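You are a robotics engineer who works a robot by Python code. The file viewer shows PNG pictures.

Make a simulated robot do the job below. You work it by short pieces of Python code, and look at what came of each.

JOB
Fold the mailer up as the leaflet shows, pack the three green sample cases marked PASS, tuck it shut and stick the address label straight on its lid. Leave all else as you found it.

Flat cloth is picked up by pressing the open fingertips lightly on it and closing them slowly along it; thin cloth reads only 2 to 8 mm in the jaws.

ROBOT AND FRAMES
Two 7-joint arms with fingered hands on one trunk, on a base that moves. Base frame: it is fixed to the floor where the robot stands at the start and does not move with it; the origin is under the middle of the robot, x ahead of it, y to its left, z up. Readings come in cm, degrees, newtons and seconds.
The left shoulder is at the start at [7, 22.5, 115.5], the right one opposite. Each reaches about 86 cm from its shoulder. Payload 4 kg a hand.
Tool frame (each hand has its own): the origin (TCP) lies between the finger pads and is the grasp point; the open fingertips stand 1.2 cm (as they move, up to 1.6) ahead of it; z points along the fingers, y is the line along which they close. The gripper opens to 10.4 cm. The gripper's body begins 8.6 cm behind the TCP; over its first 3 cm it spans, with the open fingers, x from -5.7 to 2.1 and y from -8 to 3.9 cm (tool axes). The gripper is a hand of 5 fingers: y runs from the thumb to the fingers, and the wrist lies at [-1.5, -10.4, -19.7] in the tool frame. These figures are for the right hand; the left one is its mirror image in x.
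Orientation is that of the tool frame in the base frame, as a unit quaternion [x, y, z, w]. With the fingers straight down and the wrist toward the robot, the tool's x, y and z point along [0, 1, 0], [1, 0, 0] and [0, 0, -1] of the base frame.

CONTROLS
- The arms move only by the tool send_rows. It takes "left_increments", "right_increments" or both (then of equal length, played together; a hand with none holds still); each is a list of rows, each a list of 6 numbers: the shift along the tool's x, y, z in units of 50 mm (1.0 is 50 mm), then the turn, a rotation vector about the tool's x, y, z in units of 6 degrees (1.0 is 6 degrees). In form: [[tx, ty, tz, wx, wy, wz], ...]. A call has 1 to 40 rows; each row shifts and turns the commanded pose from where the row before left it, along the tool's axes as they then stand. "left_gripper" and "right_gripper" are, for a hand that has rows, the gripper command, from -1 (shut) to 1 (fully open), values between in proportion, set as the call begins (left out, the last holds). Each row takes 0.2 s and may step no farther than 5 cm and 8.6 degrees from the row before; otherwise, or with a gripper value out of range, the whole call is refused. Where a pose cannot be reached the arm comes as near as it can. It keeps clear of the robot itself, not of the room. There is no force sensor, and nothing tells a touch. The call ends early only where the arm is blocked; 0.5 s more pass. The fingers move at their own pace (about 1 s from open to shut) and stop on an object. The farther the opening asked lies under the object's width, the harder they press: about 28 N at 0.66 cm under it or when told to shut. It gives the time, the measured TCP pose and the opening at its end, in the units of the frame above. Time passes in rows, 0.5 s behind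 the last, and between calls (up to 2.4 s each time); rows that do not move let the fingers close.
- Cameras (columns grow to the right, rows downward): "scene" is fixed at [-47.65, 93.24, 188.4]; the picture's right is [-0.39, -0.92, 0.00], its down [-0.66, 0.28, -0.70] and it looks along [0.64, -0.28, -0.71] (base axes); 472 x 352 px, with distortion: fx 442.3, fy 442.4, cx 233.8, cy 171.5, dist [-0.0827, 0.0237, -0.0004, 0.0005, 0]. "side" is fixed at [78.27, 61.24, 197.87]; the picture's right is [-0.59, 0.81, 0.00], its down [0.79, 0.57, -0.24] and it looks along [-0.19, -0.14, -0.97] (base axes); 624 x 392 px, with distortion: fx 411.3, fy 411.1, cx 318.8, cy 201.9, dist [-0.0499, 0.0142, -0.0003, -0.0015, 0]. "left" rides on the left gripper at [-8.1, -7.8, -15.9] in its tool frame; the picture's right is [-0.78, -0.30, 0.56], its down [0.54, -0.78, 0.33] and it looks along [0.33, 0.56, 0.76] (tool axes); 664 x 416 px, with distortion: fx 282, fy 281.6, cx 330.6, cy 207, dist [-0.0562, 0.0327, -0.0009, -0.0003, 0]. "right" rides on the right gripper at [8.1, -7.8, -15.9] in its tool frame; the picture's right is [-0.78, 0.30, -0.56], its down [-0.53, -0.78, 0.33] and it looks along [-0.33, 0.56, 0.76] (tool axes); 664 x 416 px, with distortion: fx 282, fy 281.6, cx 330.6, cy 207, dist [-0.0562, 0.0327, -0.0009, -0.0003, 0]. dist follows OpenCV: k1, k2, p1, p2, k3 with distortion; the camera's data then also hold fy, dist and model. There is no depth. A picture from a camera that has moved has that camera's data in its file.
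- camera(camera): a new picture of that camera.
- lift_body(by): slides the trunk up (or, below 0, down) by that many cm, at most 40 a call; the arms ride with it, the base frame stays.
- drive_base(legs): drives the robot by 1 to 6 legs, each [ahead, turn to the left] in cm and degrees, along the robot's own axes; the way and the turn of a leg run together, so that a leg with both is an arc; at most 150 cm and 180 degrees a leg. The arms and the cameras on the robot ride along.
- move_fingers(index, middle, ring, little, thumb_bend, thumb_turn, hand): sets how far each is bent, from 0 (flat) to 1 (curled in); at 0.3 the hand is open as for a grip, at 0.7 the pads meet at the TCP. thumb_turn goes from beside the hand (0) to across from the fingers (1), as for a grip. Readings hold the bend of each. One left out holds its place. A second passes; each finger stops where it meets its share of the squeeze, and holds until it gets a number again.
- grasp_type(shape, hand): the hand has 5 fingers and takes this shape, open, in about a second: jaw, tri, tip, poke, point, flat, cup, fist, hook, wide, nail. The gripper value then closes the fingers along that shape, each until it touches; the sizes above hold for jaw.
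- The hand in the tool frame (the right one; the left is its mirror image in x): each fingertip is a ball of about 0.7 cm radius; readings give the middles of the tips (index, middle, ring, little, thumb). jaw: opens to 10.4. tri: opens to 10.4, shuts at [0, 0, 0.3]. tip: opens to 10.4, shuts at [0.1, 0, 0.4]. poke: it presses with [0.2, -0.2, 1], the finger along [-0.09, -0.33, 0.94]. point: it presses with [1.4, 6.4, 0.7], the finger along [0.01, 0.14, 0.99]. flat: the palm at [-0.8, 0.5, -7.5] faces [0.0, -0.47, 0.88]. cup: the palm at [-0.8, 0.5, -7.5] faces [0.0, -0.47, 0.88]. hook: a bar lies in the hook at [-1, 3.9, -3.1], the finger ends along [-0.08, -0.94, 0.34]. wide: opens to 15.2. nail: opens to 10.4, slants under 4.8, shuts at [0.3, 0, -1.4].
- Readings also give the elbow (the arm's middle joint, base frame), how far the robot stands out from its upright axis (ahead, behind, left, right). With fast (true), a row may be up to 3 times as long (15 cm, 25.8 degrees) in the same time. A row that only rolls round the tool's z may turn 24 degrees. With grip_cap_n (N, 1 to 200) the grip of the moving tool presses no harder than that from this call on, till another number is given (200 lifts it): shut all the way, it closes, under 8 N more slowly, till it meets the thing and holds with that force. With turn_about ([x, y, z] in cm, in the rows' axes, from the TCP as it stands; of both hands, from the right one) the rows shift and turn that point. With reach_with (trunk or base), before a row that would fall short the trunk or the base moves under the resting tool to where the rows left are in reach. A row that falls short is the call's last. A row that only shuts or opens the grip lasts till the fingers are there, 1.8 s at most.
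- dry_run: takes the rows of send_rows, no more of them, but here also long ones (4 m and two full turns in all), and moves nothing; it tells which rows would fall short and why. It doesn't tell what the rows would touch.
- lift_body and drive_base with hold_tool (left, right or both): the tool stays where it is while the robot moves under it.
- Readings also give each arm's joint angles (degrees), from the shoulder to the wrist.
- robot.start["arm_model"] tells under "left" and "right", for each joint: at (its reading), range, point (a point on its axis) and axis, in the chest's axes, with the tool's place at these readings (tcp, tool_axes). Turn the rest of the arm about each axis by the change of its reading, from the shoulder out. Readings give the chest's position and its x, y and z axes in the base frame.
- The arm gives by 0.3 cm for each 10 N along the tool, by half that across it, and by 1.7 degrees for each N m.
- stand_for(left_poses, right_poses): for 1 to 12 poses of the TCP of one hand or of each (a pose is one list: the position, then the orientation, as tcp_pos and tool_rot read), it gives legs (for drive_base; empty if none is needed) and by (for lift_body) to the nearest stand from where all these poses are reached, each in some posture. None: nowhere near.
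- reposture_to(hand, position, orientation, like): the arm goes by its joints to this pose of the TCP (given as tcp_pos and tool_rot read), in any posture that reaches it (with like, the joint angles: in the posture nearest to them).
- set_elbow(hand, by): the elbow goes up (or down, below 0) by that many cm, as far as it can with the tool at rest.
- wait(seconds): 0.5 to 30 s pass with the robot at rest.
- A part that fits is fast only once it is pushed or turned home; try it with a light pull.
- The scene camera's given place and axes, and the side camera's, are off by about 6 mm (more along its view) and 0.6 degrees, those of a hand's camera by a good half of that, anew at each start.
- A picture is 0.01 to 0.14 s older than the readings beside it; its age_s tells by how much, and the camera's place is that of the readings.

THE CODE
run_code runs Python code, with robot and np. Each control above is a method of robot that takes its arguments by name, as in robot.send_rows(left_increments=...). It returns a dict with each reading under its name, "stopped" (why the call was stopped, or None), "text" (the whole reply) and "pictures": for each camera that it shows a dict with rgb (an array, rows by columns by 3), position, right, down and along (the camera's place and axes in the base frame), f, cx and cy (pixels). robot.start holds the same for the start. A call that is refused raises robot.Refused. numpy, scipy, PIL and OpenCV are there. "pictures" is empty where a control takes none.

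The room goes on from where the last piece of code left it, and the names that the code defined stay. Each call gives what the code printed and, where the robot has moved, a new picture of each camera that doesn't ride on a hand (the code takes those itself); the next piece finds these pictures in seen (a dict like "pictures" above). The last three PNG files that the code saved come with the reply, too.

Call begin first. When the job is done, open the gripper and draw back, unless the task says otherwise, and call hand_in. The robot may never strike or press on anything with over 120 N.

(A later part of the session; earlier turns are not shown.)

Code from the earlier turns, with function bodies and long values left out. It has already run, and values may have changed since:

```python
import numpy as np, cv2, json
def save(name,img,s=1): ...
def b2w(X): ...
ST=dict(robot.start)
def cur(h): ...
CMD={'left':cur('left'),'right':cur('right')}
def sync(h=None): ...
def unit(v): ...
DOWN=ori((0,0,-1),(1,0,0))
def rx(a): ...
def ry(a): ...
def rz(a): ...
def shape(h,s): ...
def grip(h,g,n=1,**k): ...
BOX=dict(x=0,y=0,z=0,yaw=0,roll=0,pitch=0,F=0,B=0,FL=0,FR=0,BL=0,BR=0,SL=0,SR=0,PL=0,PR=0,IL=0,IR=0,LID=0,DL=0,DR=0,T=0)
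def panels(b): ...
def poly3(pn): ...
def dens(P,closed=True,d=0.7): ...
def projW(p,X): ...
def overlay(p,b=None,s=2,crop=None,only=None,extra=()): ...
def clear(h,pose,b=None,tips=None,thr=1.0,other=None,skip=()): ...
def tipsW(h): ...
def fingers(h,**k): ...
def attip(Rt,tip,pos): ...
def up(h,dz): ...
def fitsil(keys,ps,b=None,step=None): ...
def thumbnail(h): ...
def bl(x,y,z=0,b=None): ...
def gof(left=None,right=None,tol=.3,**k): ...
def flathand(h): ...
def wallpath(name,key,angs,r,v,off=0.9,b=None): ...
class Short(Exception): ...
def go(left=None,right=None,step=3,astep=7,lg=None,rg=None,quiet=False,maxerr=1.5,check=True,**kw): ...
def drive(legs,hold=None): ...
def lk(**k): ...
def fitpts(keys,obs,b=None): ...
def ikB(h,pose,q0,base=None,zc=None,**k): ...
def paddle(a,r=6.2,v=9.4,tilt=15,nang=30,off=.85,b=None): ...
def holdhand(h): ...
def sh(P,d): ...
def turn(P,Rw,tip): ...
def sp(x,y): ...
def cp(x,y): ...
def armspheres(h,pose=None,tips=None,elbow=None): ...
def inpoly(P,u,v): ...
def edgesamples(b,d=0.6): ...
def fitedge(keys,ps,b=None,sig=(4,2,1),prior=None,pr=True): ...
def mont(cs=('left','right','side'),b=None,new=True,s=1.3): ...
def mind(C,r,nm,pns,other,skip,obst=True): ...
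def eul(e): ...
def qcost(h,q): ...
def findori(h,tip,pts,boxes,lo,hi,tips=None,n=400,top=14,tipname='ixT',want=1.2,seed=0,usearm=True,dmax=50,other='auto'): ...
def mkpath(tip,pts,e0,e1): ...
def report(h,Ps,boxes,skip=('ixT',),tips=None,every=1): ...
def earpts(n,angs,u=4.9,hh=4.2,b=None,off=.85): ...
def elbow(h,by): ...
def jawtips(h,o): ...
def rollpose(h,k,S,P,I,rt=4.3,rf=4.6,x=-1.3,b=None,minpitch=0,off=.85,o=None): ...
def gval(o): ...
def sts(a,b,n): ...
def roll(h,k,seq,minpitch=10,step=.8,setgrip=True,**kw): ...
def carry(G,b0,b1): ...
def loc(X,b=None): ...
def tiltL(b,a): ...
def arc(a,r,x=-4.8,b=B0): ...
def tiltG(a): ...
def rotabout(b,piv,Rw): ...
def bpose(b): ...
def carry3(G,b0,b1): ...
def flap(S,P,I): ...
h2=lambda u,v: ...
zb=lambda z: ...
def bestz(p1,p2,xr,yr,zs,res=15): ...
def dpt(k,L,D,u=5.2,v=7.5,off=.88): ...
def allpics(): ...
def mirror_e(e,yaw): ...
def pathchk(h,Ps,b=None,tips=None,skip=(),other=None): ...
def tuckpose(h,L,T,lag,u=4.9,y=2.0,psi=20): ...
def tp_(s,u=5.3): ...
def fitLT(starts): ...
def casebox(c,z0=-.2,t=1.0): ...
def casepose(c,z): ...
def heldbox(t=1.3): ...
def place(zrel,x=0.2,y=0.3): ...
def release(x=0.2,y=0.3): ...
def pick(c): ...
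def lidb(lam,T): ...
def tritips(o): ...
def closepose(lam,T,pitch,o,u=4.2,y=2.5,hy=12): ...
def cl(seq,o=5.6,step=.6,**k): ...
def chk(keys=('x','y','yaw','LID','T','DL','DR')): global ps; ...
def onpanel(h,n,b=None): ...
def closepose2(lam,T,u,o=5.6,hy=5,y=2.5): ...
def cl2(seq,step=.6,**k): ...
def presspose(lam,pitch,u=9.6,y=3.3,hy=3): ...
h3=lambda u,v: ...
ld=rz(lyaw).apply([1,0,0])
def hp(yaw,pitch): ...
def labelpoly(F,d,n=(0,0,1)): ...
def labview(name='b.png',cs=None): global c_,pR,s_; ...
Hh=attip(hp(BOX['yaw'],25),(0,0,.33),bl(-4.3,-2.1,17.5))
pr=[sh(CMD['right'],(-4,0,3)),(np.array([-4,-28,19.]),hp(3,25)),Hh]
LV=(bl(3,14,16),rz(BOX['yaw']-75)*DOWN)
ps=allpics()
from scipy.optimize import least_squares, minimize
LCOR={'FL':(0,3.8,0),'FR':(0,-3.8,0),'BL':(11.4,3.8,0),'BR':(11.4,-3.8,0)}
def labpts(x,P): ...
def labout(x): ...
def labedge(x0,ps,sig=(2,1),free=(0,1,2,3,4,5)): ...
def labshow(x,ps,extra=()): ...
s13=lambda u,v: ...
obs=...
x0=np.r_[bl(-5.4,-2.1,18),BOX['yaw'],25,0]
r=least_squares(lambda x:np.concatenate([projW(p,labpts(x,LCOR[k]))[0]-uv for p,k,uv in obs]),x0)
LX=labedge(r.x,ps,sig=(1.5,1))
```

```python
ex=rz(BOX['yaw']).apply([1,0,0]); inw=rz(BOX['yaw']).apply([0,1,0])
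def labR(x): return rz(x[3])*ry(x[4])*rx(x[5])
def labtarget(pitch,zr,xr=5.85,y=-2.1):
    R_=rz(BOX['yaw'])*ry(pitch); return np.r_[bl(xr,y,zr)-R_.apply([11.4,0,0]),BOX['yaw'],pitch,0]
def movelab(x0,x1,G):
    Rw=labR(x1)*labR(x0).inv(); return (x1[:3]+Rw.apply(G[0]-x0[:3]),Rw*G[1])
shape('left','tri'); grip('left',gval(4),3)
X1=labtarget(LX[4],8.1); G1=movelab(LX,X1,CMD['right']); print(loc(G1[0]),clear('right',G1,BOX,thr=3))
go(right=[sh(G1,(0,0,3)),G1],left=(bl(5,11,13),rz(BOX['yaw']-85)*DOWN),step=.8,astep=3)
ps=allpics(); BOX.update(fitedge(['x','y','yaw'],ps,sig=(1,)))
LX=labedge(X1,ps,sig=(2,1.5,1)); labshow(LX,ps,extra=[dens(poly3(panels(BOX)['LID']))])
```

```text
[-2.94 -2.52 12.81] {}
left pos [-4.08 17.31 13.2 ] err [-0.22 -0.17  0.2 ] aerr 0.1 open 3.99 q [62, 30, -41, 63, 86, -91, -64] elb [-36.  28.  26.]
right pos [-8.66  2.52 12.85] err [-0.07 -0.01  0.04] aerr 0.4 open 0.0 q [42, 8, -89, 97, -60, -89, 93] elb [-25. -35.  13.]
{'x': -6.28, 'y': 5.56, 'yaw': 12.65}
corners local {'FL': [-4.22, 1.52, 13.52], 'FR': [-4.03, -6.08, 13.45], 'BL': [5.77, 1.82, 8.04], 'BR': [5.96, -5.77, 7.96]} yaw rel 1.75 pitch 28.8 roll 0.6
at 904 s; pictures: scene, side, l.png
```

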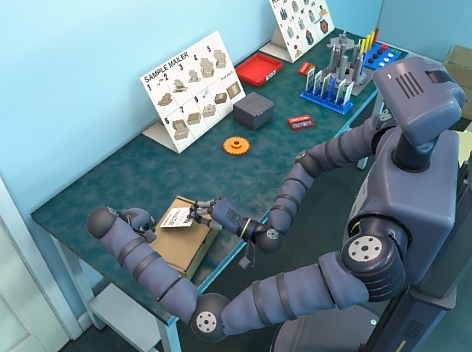

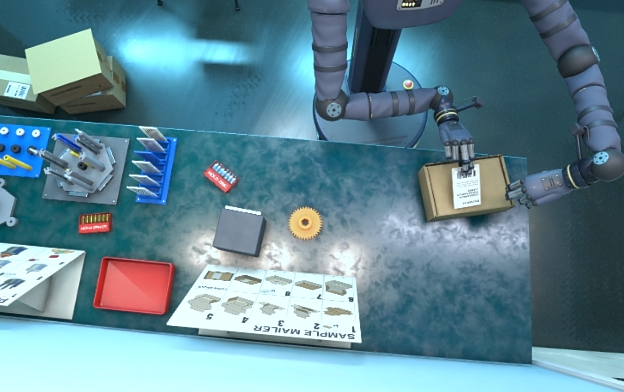

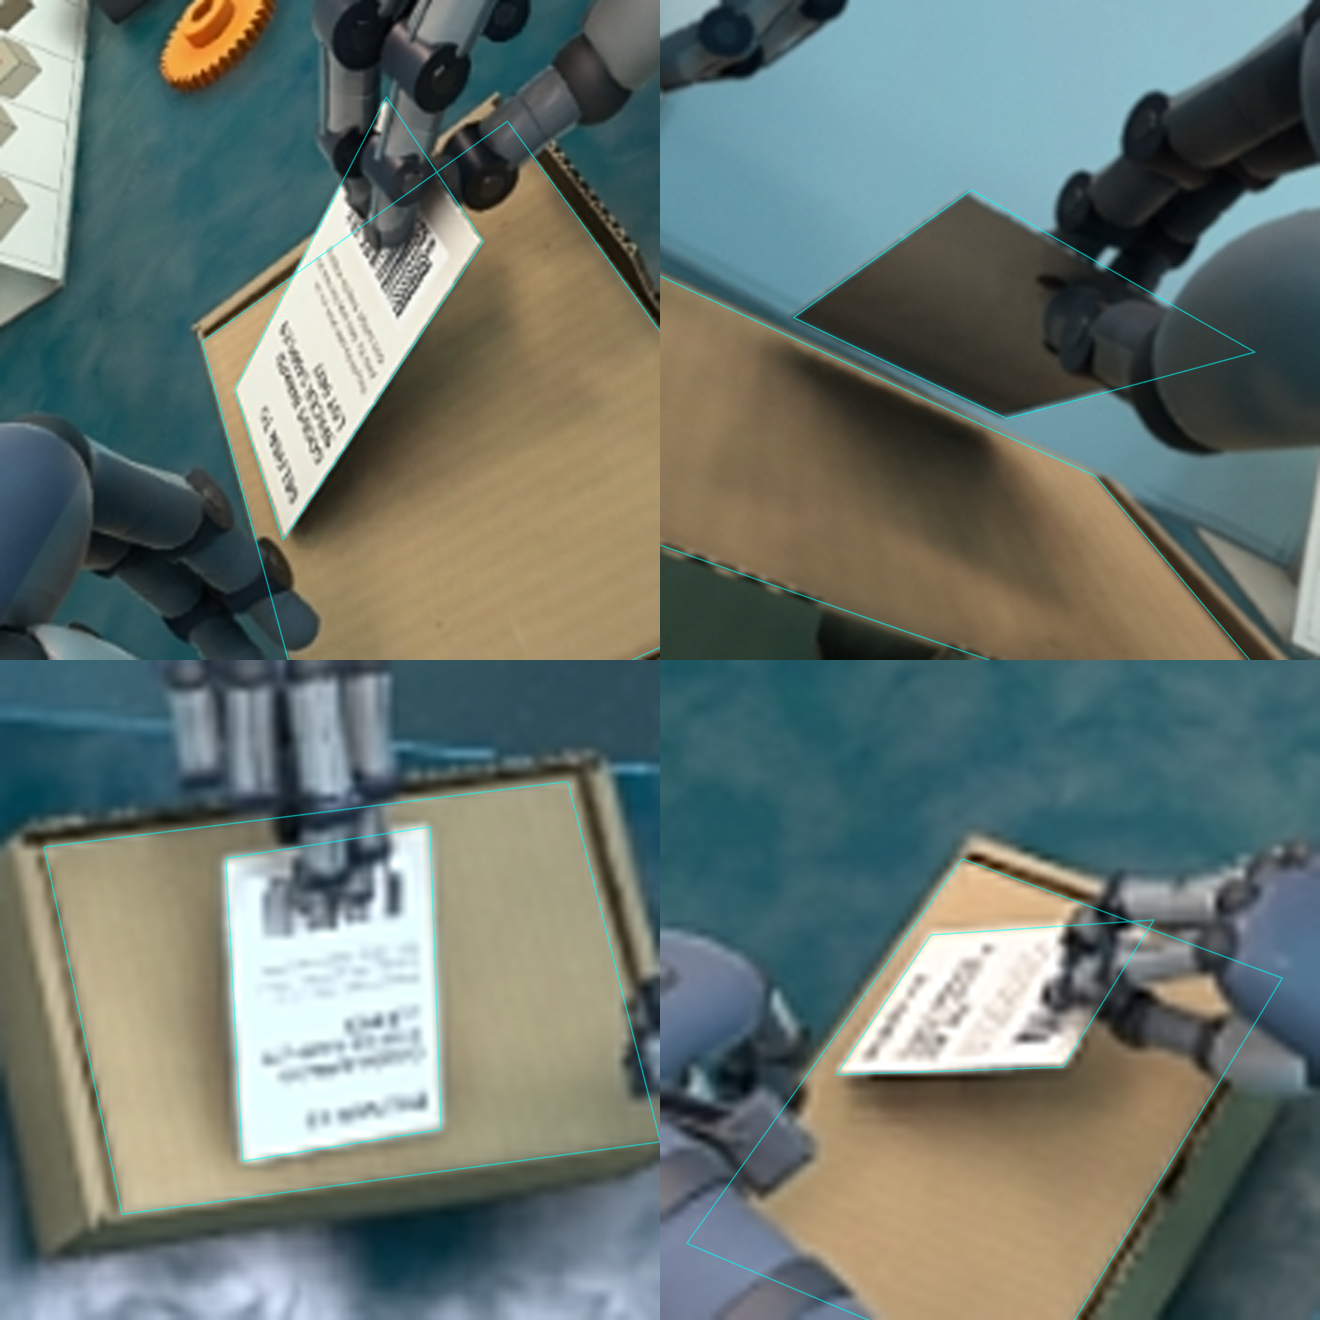

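```python
X2=labtarget(LX[4],7.75); X2[3]+=.1; G2=movelab(LX,X2,CMD['right'])
go(right=G2,step=.5,astep=2)
ps=allpics(); LX=labedge(X2,ps,sig=(1.5,1)); labshow(LX,ps,extra=[dens(poly3(panels(BOX)['LID']))])
pin=loc(cur('right')[0]+cur('right')[1].apply([0,0,.33])); print(pin)
for dz in(2.5,3,3.3): print(dz,clear('right',sh(CMD['right'],-ex*.9-(0,0,dz)),BOX,thr=2))
```

```text
right pos [-8.78  2.75 12.63] err [-0.14  0.08  0.07] aerr 0.3 open 0.0 q [42, 7, -89, 95, -60, -91, 92] elb [-25. -34.  13.]
corners local {'FL': [-4.17, 1.67, 13.19], 'FR': [-4.15, -5.93, 13.19], 'BL': [5.85, 1.68, 7.75], 'BR': [5.86, -5.92, 7.74]} yaw rel 0.10 pitch 28.5 roll 0.0
[-2.75 -2.2  12.49]
2.5 {'F': ('th', 1.3), 'LID': ('th', 1.4), 'T': ('th', 1.5)}
3 {'F': ('th', 0.8), 'LID': ('th', 0.9), 'T': ('th', 1.0)}
3.3 {'F': ('th', 0.5), 'LID': ('th', 0.6), 'T': ('th', 0.7)}
at 905 s; pictures: scene, side, l.png
```

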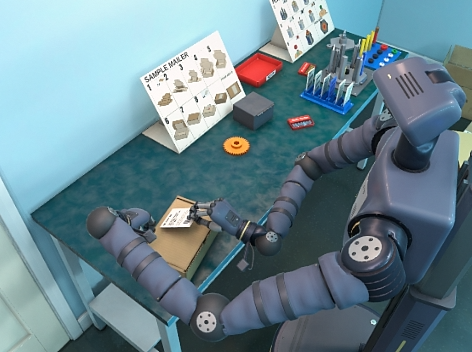

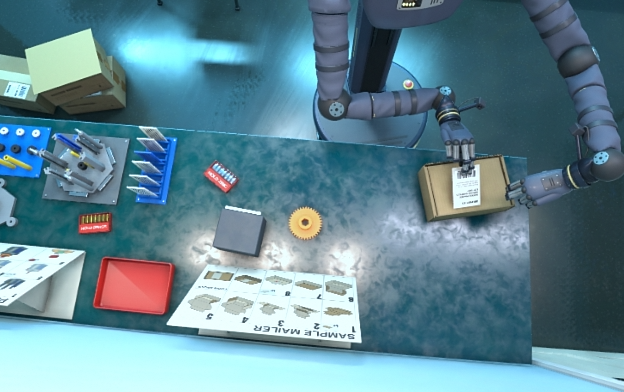

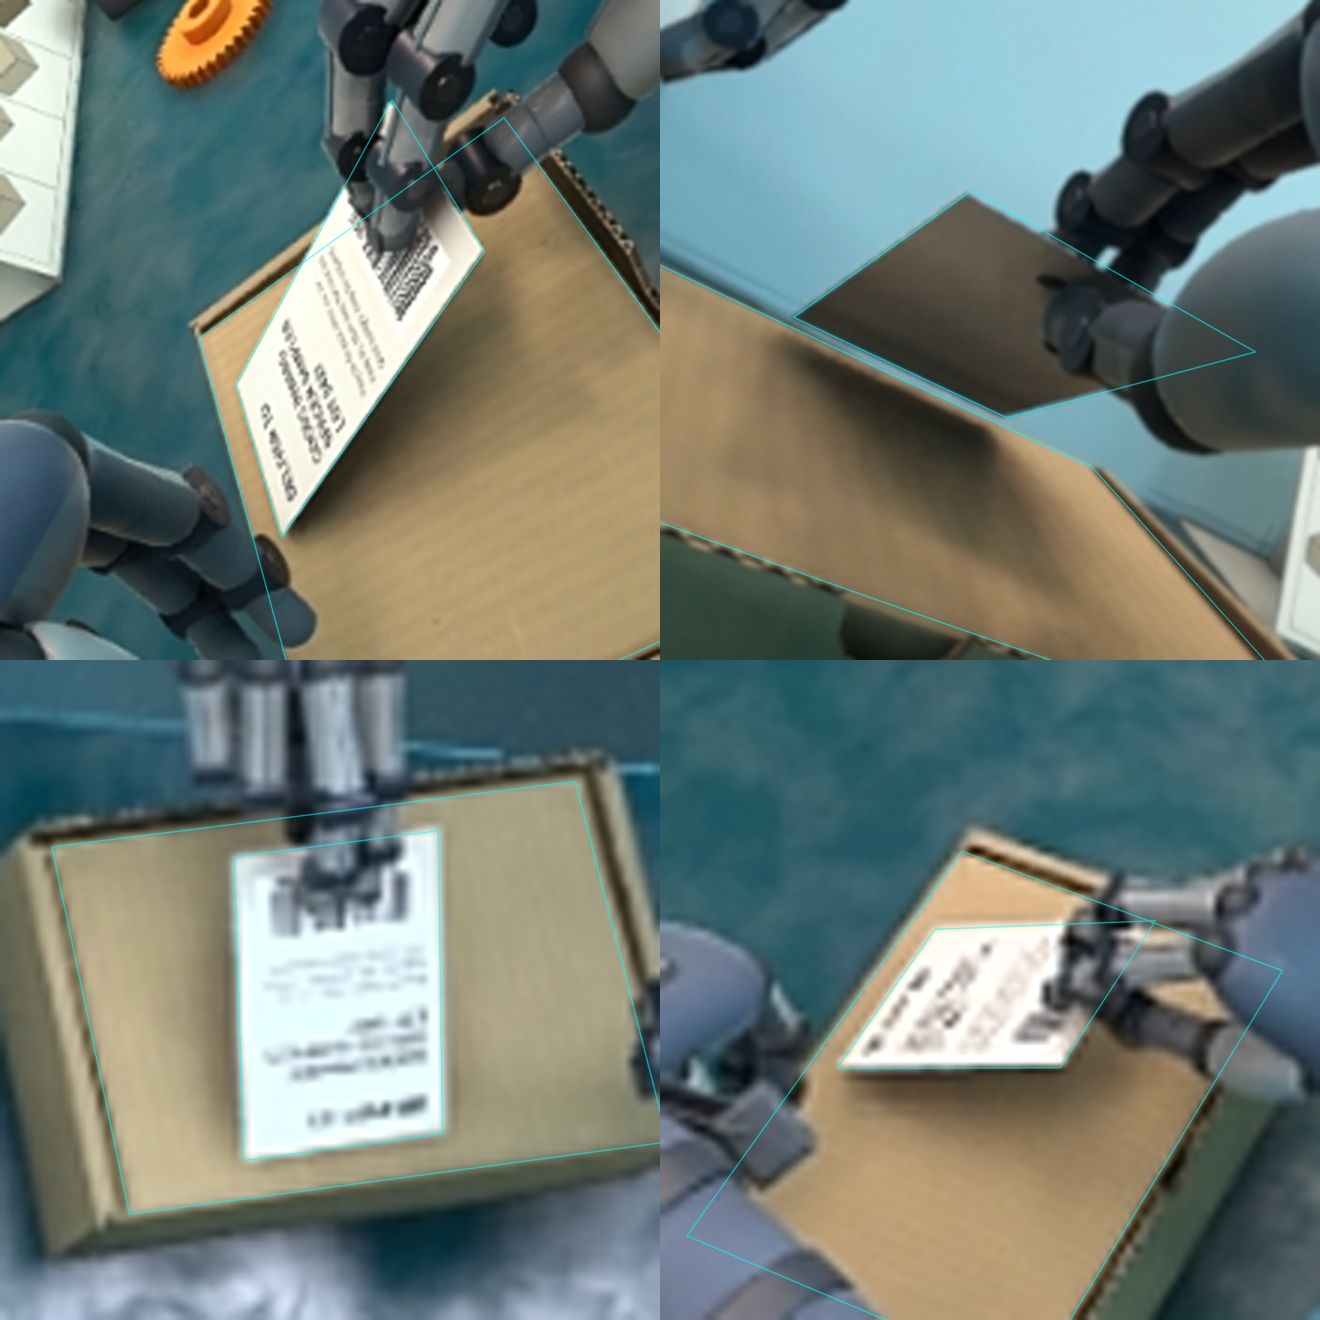

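```python
G3=CMD['right']; Ll=9.82; path=[sh(G3,(0,0,-.4))]
for h_ in(4.2,3.6,3.0,2.5,2.05):
    d=np.sqrt(Ll**2-h_**2)-.07*((4.74-h_)/2.7)**2; path.append(sh(G3,-ex*(d-8.6)+(0,0,-.4-(4.74-h_))))
go(right=path,step=.3)
ps=allpics(); XF=labtarget(0,7.37); labshow(XF,ps,extra=[dens(poly3(panels(BOX)['LID']))])
```

```text
right pos [-9.74  2.36  9.54] err [-0.19 -0.1   0.07] aerr 0.3 open 0.0 q [40, 7, -91, 92, -63, -91, 96] elb [-26. -34.  12.]
corners local {'FL': [-5.55, 1.7, 7.37], 'FR': [-5.55, -5.9, 7.37], 'BL': [5.85, 1.7, 7.37], 'BR': [5.85, -5.9, 7.37]} yaw rel 0.00 pitch 0.0 roll 0.0
at 908 s; pictures: scene, side, l.png
```

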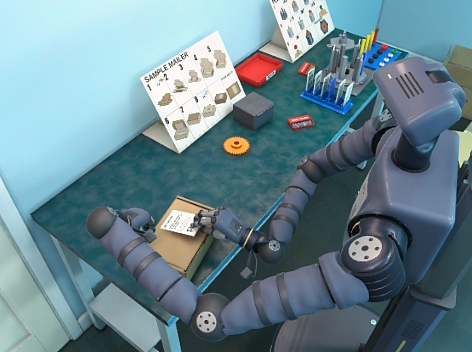

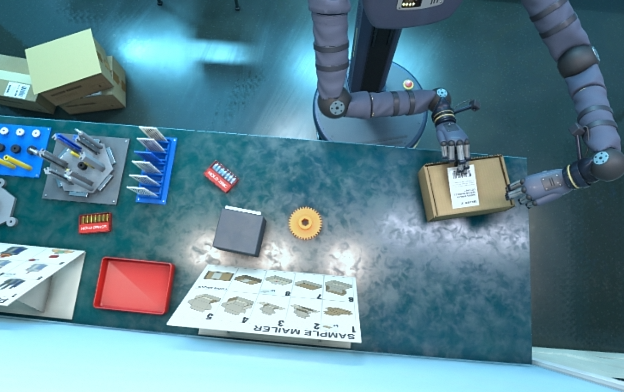

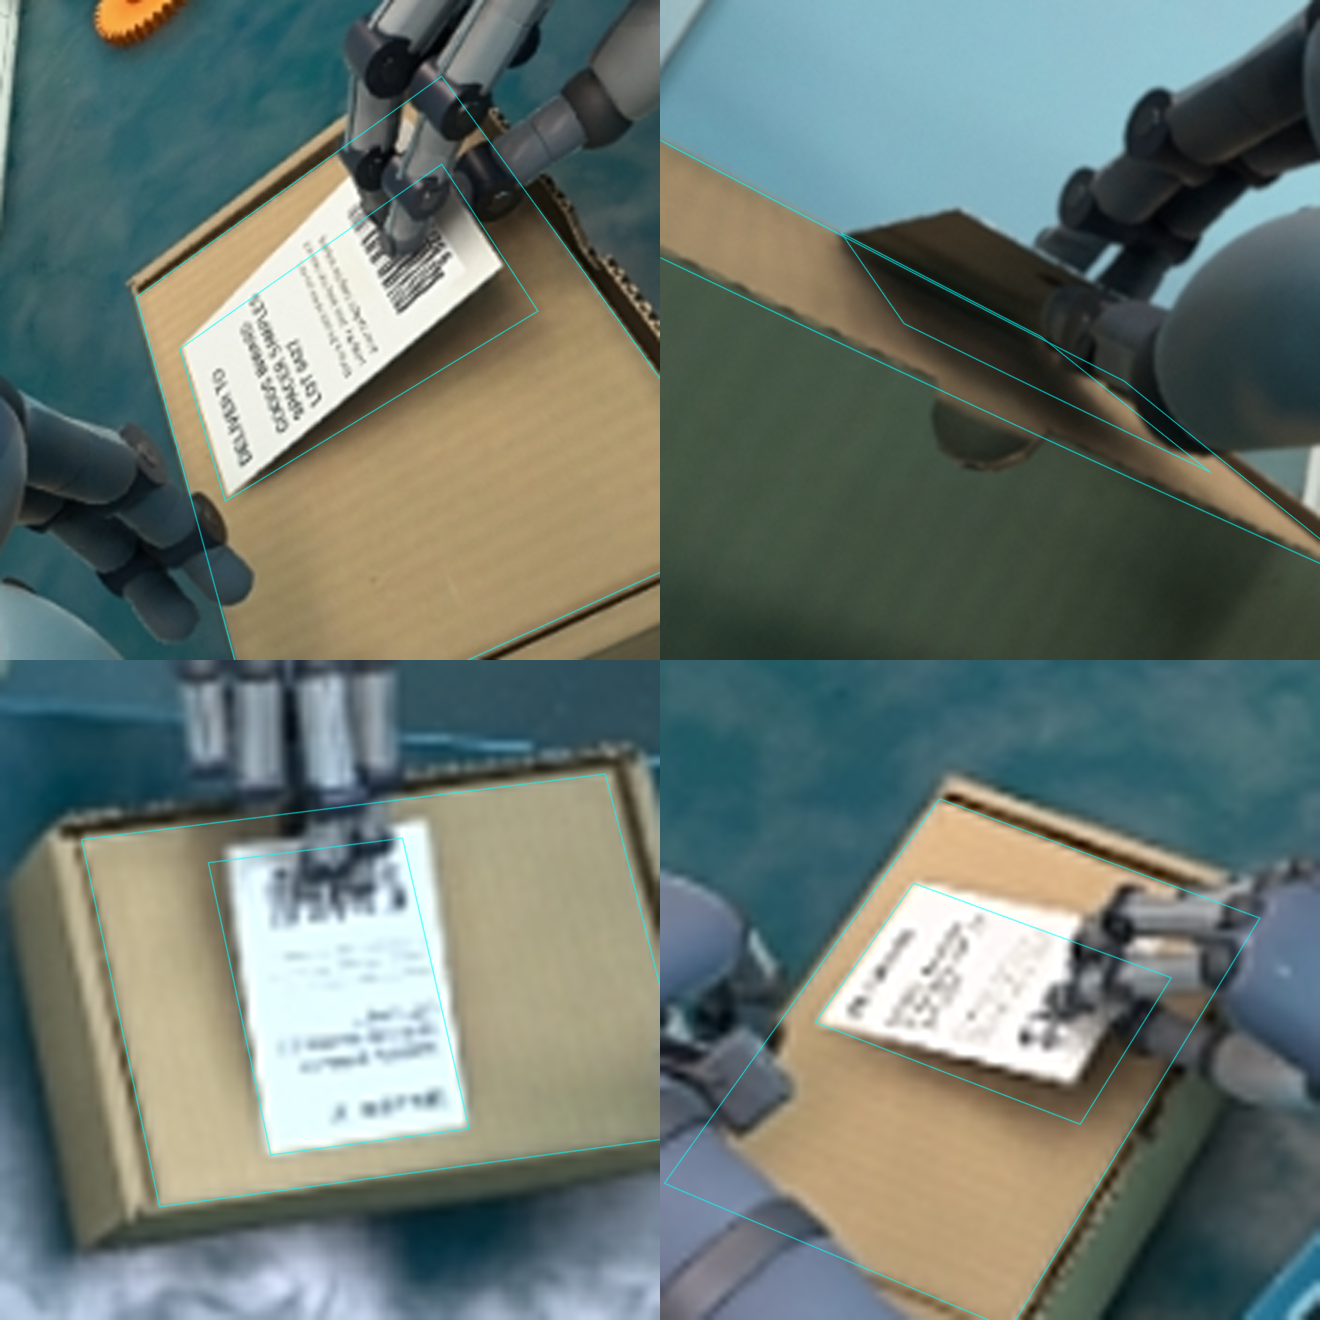

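```python
RL=rz(BOX['yaw']-90)*DOWN
LP=(bl(4.45,-2.05,8.4),RL); pl=[sh(LP,inw*4+(0,0,4)),sh(LP,(0,0,2.5))]
print(pathchk('left',pl+[sh(LP,(0,0,.8))],other=armspheres('right')))
gof(left=pl,step=1.5); e=cur('left')[0]-CMD['left'][0]; e[2]=0
go(left=sh(LP,-e+(0,0,.3)),step=.5); print(loc(tipsW('left')[[0,1,4]]).round(2).tolist())
for i in range(2):
    go(left=up('left',-.3),step=.3,quiet=True); print((cur('left')[0]-CMD['left'][0]).round(2),loc(tipsW('left')[[0,1,4]]).round(2).tolist())
ps=allpics(); labshow(XF,ps)
```

```text
left min (1.03, 'LID', 'miT') at 11 of 12
1.03
left pos [-1.68  4.35 11.04] err [-0.19 -0.19  0.14] aerr 0.4 open 4.01 q [63, 18, -47, 64, 82, -86, -58] elb [-32.  22.  24.]
left pos [-1.59  4.57  9.01] err [-0.29 -0.15  0.31] aerr 0.3 open 4.01 q [61, 17, -47, 61, 82, -84, -61] elb [-32.  21.  23.]
[[3.52, -4.7, 8.67], [5.28, -4.64, 8.7], [4.33, 0.75, 8.74]]
[-0.28 -0.18  0.57] [[3.52, -4.74, 8.64], [5.28, -4.68, 8.67], [4.34, 0.71, 8.69]]
[-0.26 -0.3   0.86] [[3.57, -4.79, 8.69], [5.26, -4.8, 8.67], [4.34, 0.59, 8.67]]
corners local {'FL': [-5.55, 1.7, 7.37], 'FR': [-5.55, -5.9, 7.37], 'BL': [5.85, 1.7, 7.37], 'BR': [5.85, -5.9, 7.37]} yaw rel 0.00 pitch 0.0 roll 0.0
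at 913 s; pictures: scene, side, l.png
```

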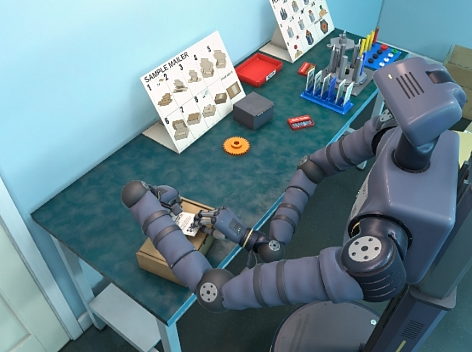

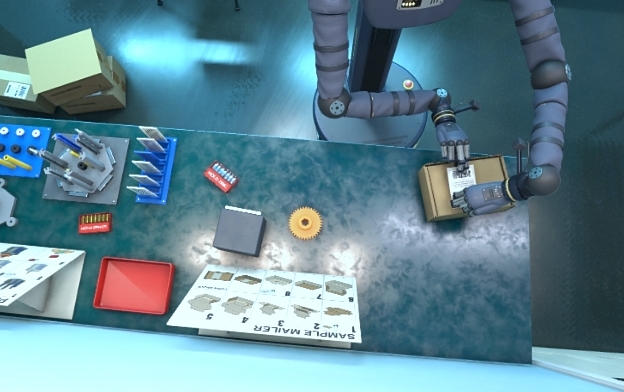

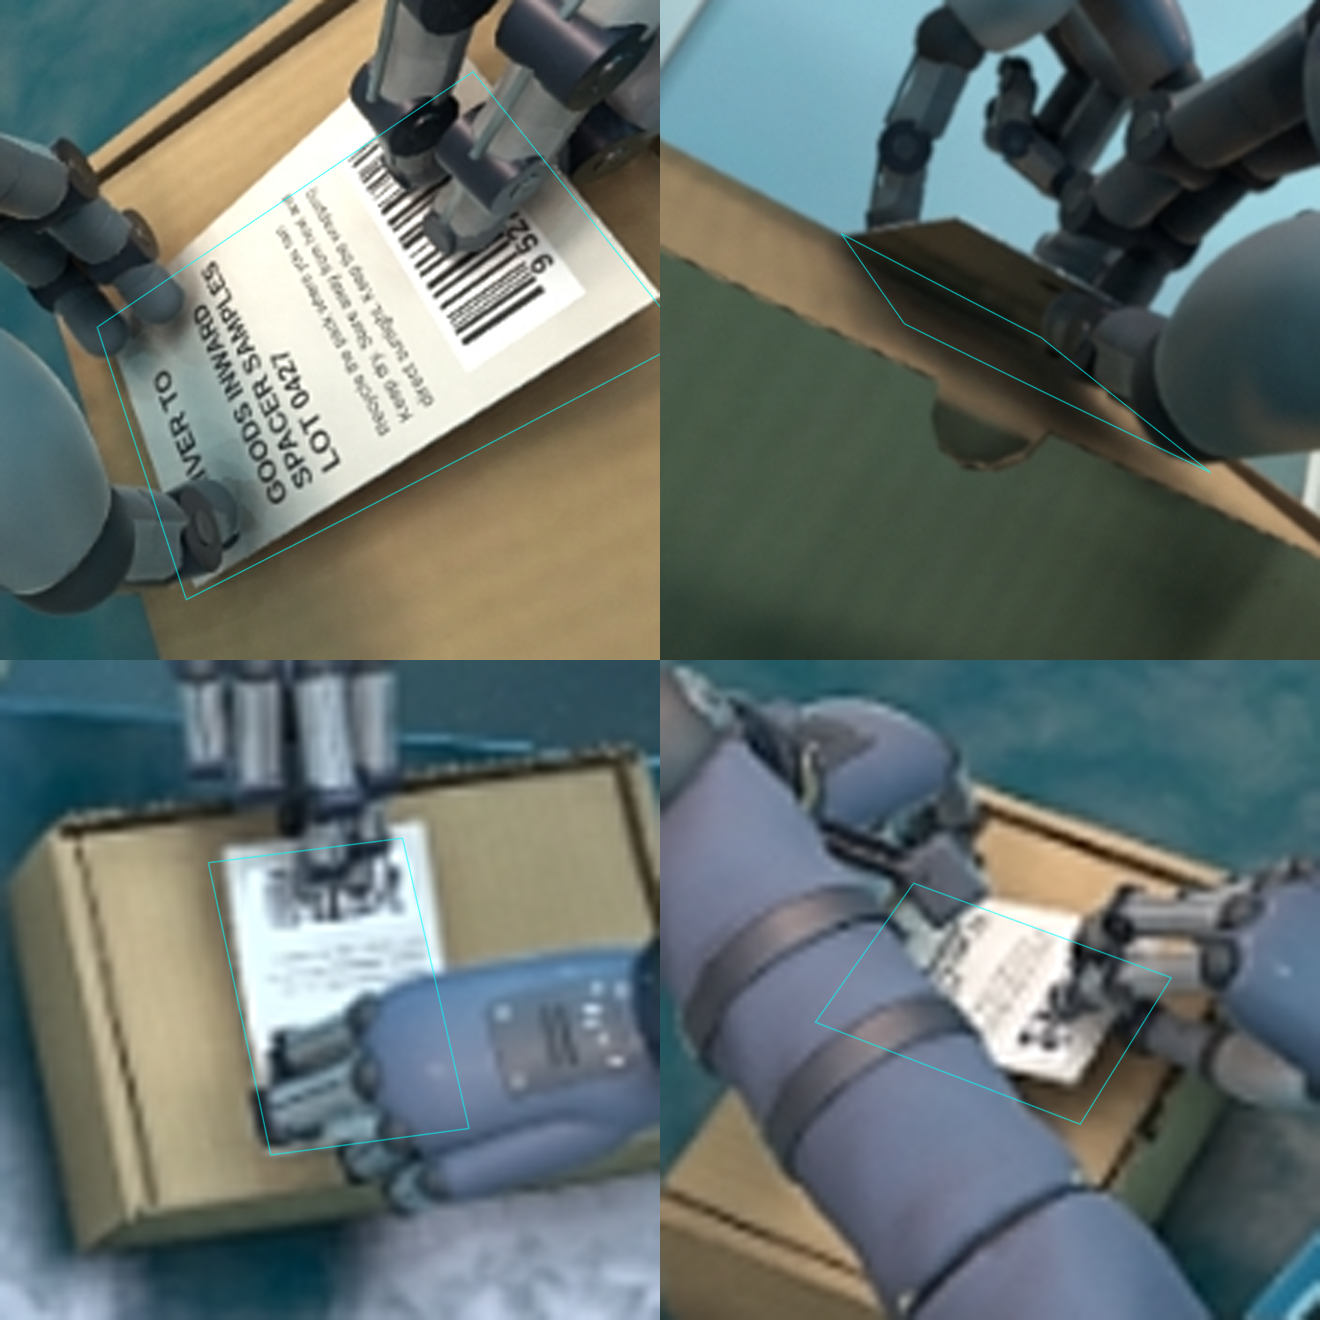

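```python
ps=allpics()
for h in ('left','right'):
    p,R=cur(h)
    print(h,np.round(loc(p),2),np.round(loc(CMD[h][0]),2) if h in CMD else None)
    print(np.round([loc(t) for t in tipsW(h)],2))
import cv2
save('a.png',cv2.resize(ps[0]['rgb'],None,fx=2,fy=2,interpolation=cv2.INTER_CUBIC))
save('b.png',cv2.resize(ps[1]['rgb'],None,fx=2,fy=2,interpolation=cv2.INTER_CUBIC))
import inspect
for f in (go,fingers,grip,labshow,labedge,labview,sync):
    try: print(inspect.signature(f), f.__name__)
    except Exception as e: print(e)
print({k:v for k,v in ST.items() if k not in('pictures','text')})
```

```text
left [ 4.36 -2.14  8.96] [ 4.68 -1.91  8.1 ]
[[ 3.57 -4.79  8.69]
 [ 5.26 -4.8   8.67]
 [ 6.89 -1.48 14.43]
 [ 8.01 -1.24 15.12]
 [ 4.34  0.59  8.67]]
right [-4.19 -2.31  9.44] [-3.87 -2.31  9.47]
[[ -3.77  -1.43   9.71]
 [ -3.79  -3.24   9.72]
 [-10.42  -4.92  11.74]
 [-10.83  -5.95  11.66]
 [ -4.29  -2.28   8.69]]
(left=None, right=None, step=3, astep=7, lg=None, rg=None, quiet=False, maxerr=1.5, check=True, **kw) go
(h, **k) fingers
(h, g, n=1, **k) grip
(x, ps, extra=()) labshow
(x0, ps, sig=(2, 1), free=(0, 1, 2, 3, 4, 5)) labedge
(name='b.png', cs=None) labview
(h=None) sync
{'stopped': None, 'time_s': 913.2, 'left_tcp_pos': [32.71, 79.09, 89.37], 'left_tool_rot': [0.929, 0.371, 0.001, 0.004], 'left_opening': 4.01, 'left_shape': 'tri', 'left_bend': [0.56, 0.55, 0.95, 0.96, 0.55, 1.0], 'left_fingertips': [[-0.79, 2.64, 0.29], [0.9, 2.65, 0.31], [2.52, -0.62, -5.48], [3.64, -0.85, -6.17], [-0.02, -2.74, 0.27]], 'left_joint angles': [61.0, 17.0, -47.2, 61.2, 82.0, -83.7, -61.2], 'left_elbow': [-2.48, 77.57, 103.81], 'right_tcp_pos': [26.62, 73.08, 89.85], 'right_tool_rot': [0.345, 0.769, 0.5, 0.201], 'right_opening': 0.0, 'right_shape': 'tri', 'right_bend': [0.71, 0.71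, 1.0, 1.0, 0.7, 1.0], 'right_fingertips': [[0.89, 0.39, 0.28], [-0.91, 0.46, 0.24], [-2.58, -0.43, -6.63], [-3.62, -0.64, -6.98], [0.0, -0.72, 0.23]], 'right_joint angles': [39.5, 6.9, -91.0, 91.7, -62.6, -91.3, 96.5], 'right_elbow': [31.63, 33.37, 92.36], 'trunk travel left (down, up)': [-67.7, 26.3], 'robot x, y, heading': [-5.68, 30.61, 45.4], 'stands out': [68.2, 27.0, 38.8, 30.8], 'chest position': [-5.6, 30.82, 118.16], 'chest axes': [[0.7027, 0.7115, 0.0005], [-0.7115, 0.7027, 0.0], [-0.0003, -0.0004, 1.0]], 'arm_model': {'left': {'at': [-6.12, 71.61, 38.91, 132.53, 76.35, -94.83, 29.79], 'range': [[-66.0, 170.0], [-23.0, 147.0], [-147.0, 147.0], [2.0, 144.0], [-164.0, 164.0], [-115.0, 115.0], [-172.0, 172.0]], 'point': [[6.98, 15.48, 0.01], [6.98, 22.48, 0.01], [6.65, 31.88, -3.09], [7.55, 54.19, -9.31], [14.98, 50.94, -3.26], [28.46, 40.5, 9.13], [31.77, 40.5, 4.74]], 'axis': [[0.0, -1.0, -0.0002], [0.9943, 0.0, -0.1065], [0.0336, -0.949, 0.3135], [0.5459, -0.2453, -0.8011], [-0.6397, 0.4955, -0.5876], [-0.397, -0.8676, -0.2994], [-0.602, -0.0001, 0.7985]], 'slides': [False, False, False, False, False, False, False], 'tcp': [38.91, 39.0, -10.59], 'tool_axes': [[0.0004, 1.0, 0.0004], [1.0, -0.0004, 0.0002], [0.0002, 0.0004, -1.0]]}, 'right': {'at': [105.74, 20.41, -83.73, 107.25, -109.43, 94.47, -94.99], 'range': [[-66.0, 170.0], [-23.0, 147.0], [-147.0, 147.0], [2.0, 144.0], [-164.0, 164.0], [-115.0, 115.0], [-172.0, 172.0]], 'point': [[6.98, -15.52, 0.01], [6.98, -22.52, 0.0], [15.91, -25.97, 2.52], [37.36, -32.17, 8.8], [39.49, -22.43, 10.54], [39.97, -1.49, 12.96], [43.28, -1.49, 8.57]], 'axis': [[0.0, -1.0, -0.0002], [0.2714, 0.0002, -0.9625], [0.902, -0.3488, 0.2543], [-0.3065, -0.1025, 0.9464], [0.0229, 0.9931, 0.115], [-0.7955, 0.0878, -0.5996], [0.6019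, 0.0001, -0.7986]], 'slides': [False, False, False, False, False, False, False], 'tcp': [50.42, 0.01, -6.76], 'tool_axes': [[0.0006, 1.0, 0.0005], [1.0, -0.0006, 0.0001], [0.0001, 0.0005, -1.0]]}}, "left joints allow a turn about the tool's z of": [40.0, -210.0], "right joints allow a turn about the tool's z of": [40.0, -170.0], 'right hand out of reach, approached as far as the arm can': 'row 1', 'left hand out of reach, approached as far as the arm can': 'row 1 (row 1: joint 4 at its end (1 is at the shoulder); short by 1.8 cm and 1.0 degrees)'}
at 913 s; pictures: a.png, b.png
```

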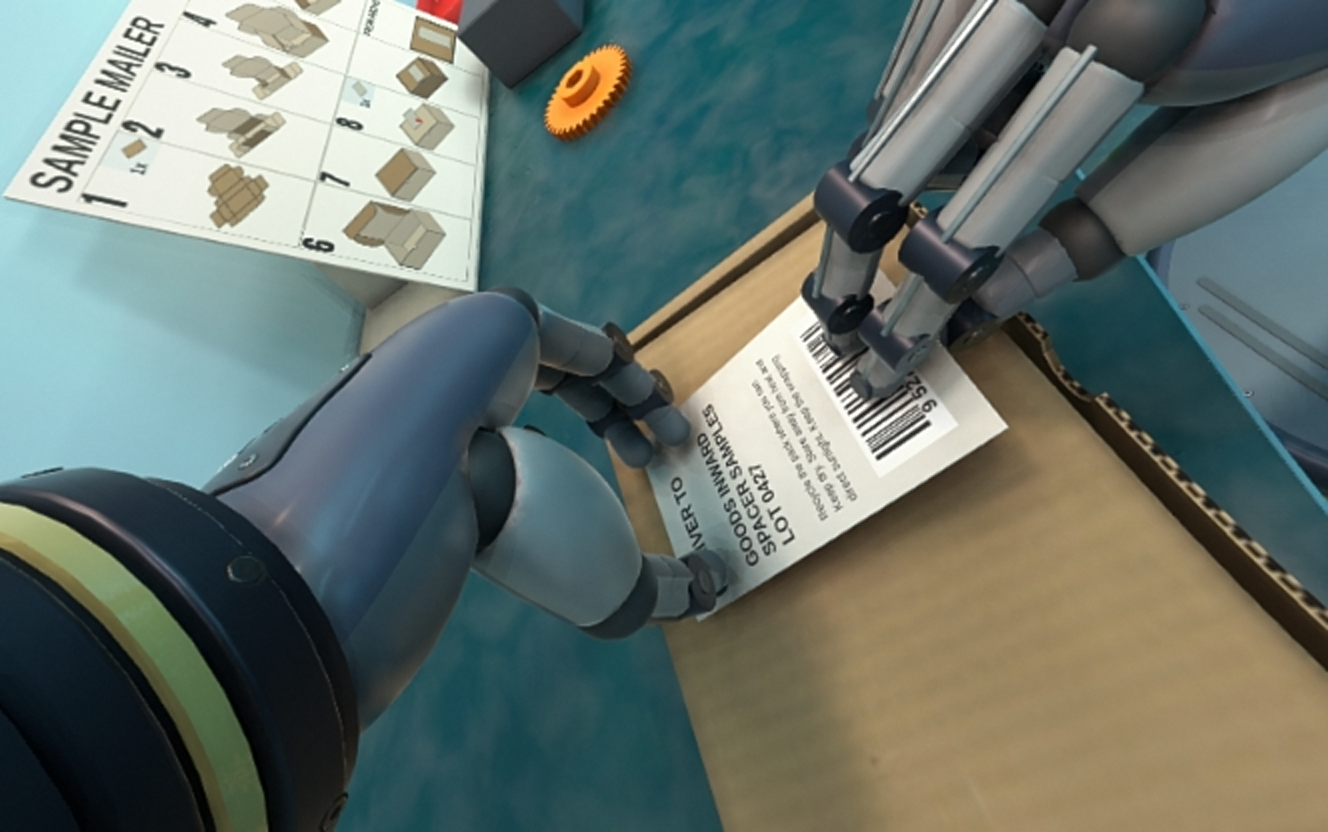

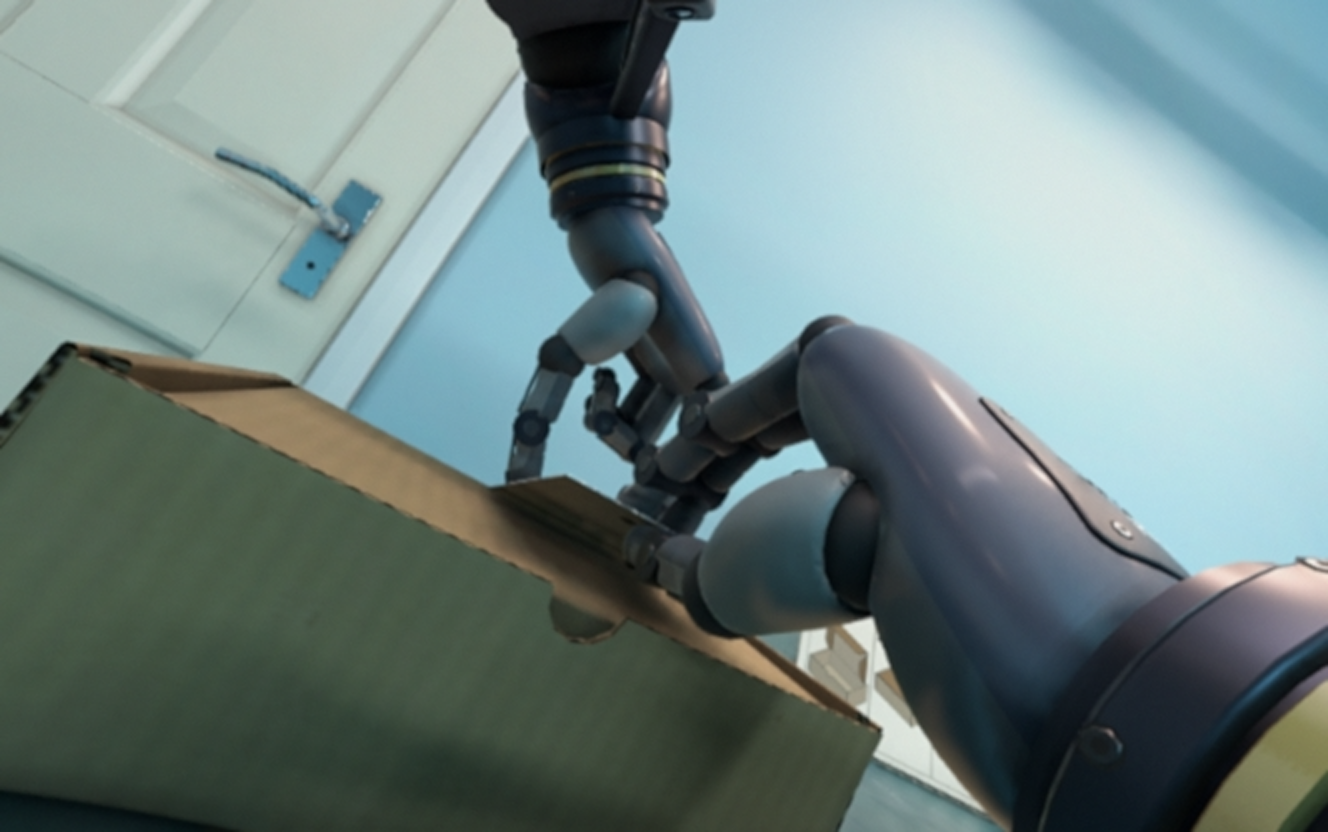

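```python
r=fingers('right',index=0.58,middle=0.58)
for h in ('left','right'):
    p,R=cur(h)
    print(h,np.round(loc(p),2),np.round(loc(CMD[h][0]),2))
    print(np.round([loc(t) for t in tipsW(h)],2))
print(ST['right_bend'])
ps=allpics()
save('a.png',cv2.resize(ps[0]['rgb'],None,fx=2,fy=2,interpolation=cv2.INTER_CUBIC))
save('b.png',cv2.resize(ps[1]['rgb'],None,fx=2,fy=2,interpolation=cv2.INTER_CUBIC))
```

```text
left [ 4.37 -2.09  8.91] [ 4.68 -1.91  8.1 ]
[[ 3.39 -4.83  8.68]
 [ 5.29 -4.73  8.62]
 [ 6.9  -1.41 14.38]
 [ 8.01 -1.17 15.07]
 [ 4.34  0.65  8.62]]
right [-4.14 -2.34  9.53] [-3.87 -2.31  9.47]
[[ -3.41  -1.3   10.43]
 [ -3.36  -3.23  10.45]
 [-10.36  -4.95  11.83]
 [-10.79  -5.98  11.81]
 [ -4.17  -2.39   8.39]]
[0.67, 0.67, 1.0, 1.0, 0.7, 1.0]
at 914 s; pictures: scene, side, a.png, b.png
```

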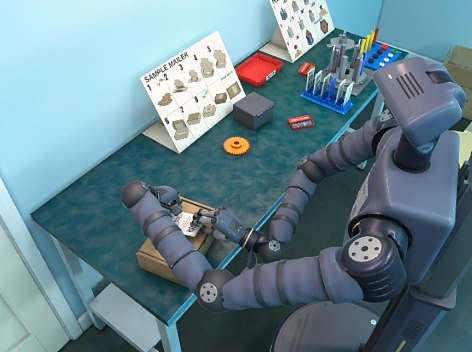

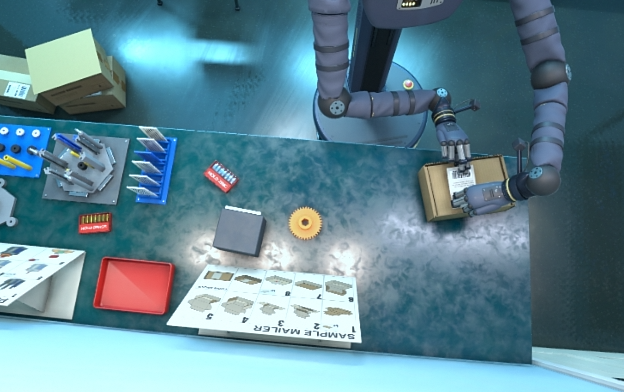

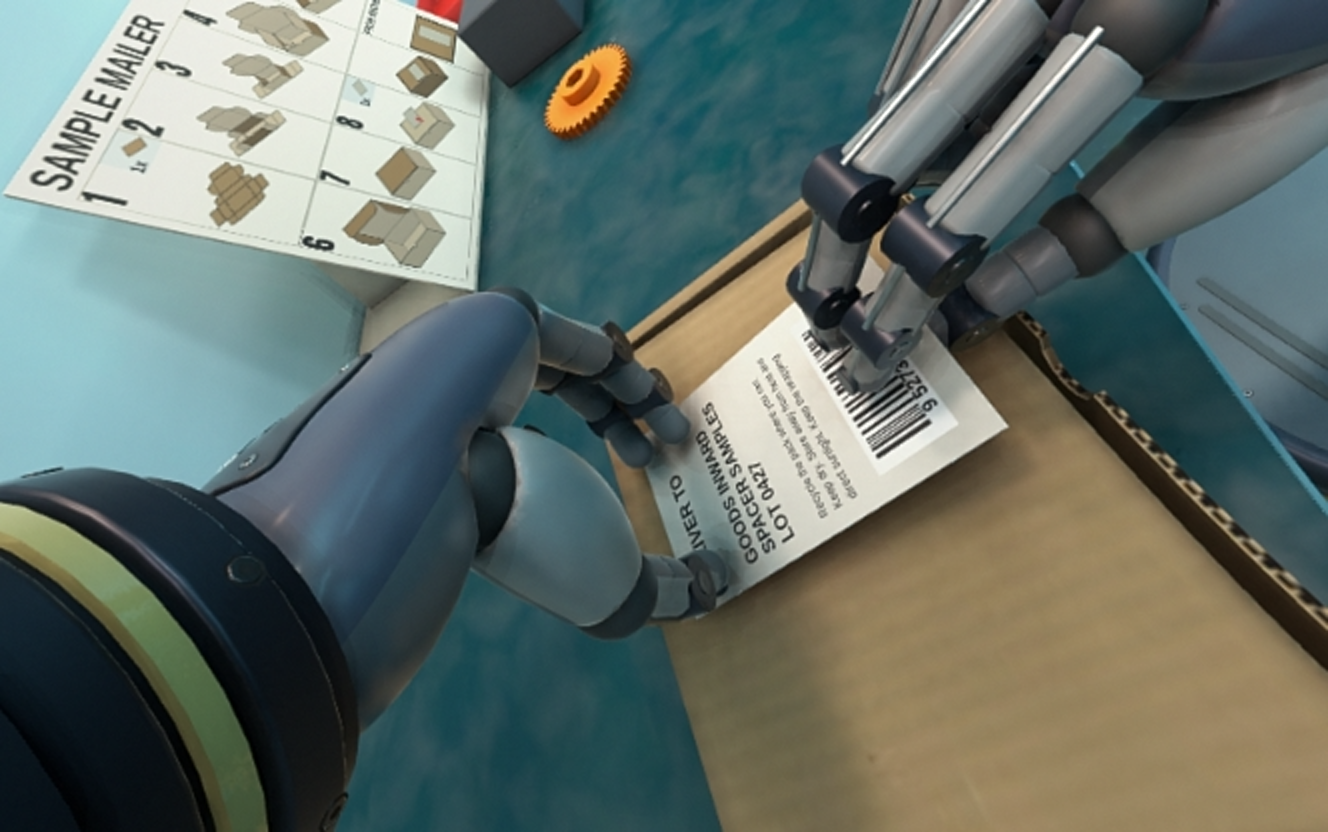

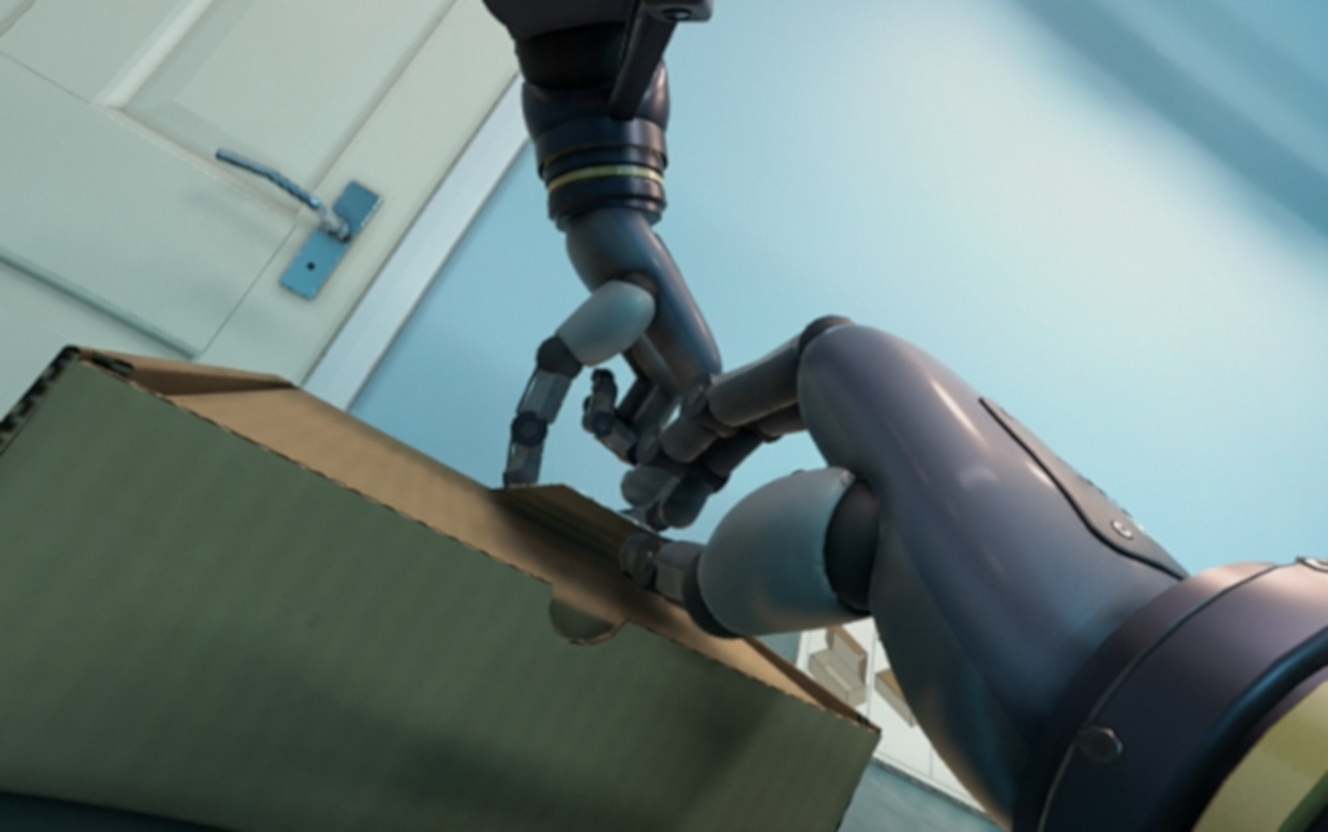

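```python
r=fingers('right',index=0.58,middle=0.58)
print(ST['right_bend'])
p,R=CMD['right']
go(right=(p-ex*1.2+np.array([0,0,0.1]),R),step=0.3)
def rep():
    for h in ('left','right'):
        p,R=cur(h)
        print(h,np.round(loc(p),2),np.round(loc(CMD[h][0]),2))
        print(np.round([loc(t) for t in tipsW(h)],2)[[0,1,4]].tolist())
    print(ST['right_bend'])
def two():
    global ps
    ps=allpics()
    save('a.png',cv2.resize(ps[0]['rgb'],None,fx=2,fy=2,interpolation=cv2.INTER_CUBIC))
    save('b.png',cv2.resize(ps[1]['rgb'],None,fx=2,fy=2,interpolation=cv2.INTER_CUBIC))
rep();two()
```

```text
[0.58, 0.58, 1.0, 1.0, 0.69, 1.0]
right pos [-10.9    2.07   9.72] err [-0.18 -0.12  0.15] aerr 0.1 open 1.99 q [39, 7, -91, 93, -64, -92, 95] elb [-26. -34.  12.]
left [ 4.44 -2.22  8.82] [ 4.68 -1.91  8.1 ]
[[3.57, -5.14, 8.38], [5.35, -4.87, 8.54], [4.41, 0.52, 8.52]]
right [-5.27 -2.4   9.72] [-5.07 -2.32  9.57]
[[-3.93, -1.91, 11.71], [-3.94, -3.57, 11.66], [-5.3, -2.44, 8.58]]
[0.57, 0.57, 1.0, 1.0, 0.69, 1.0]
at 917 s; pictures: scene, side, a.png, b.png
```

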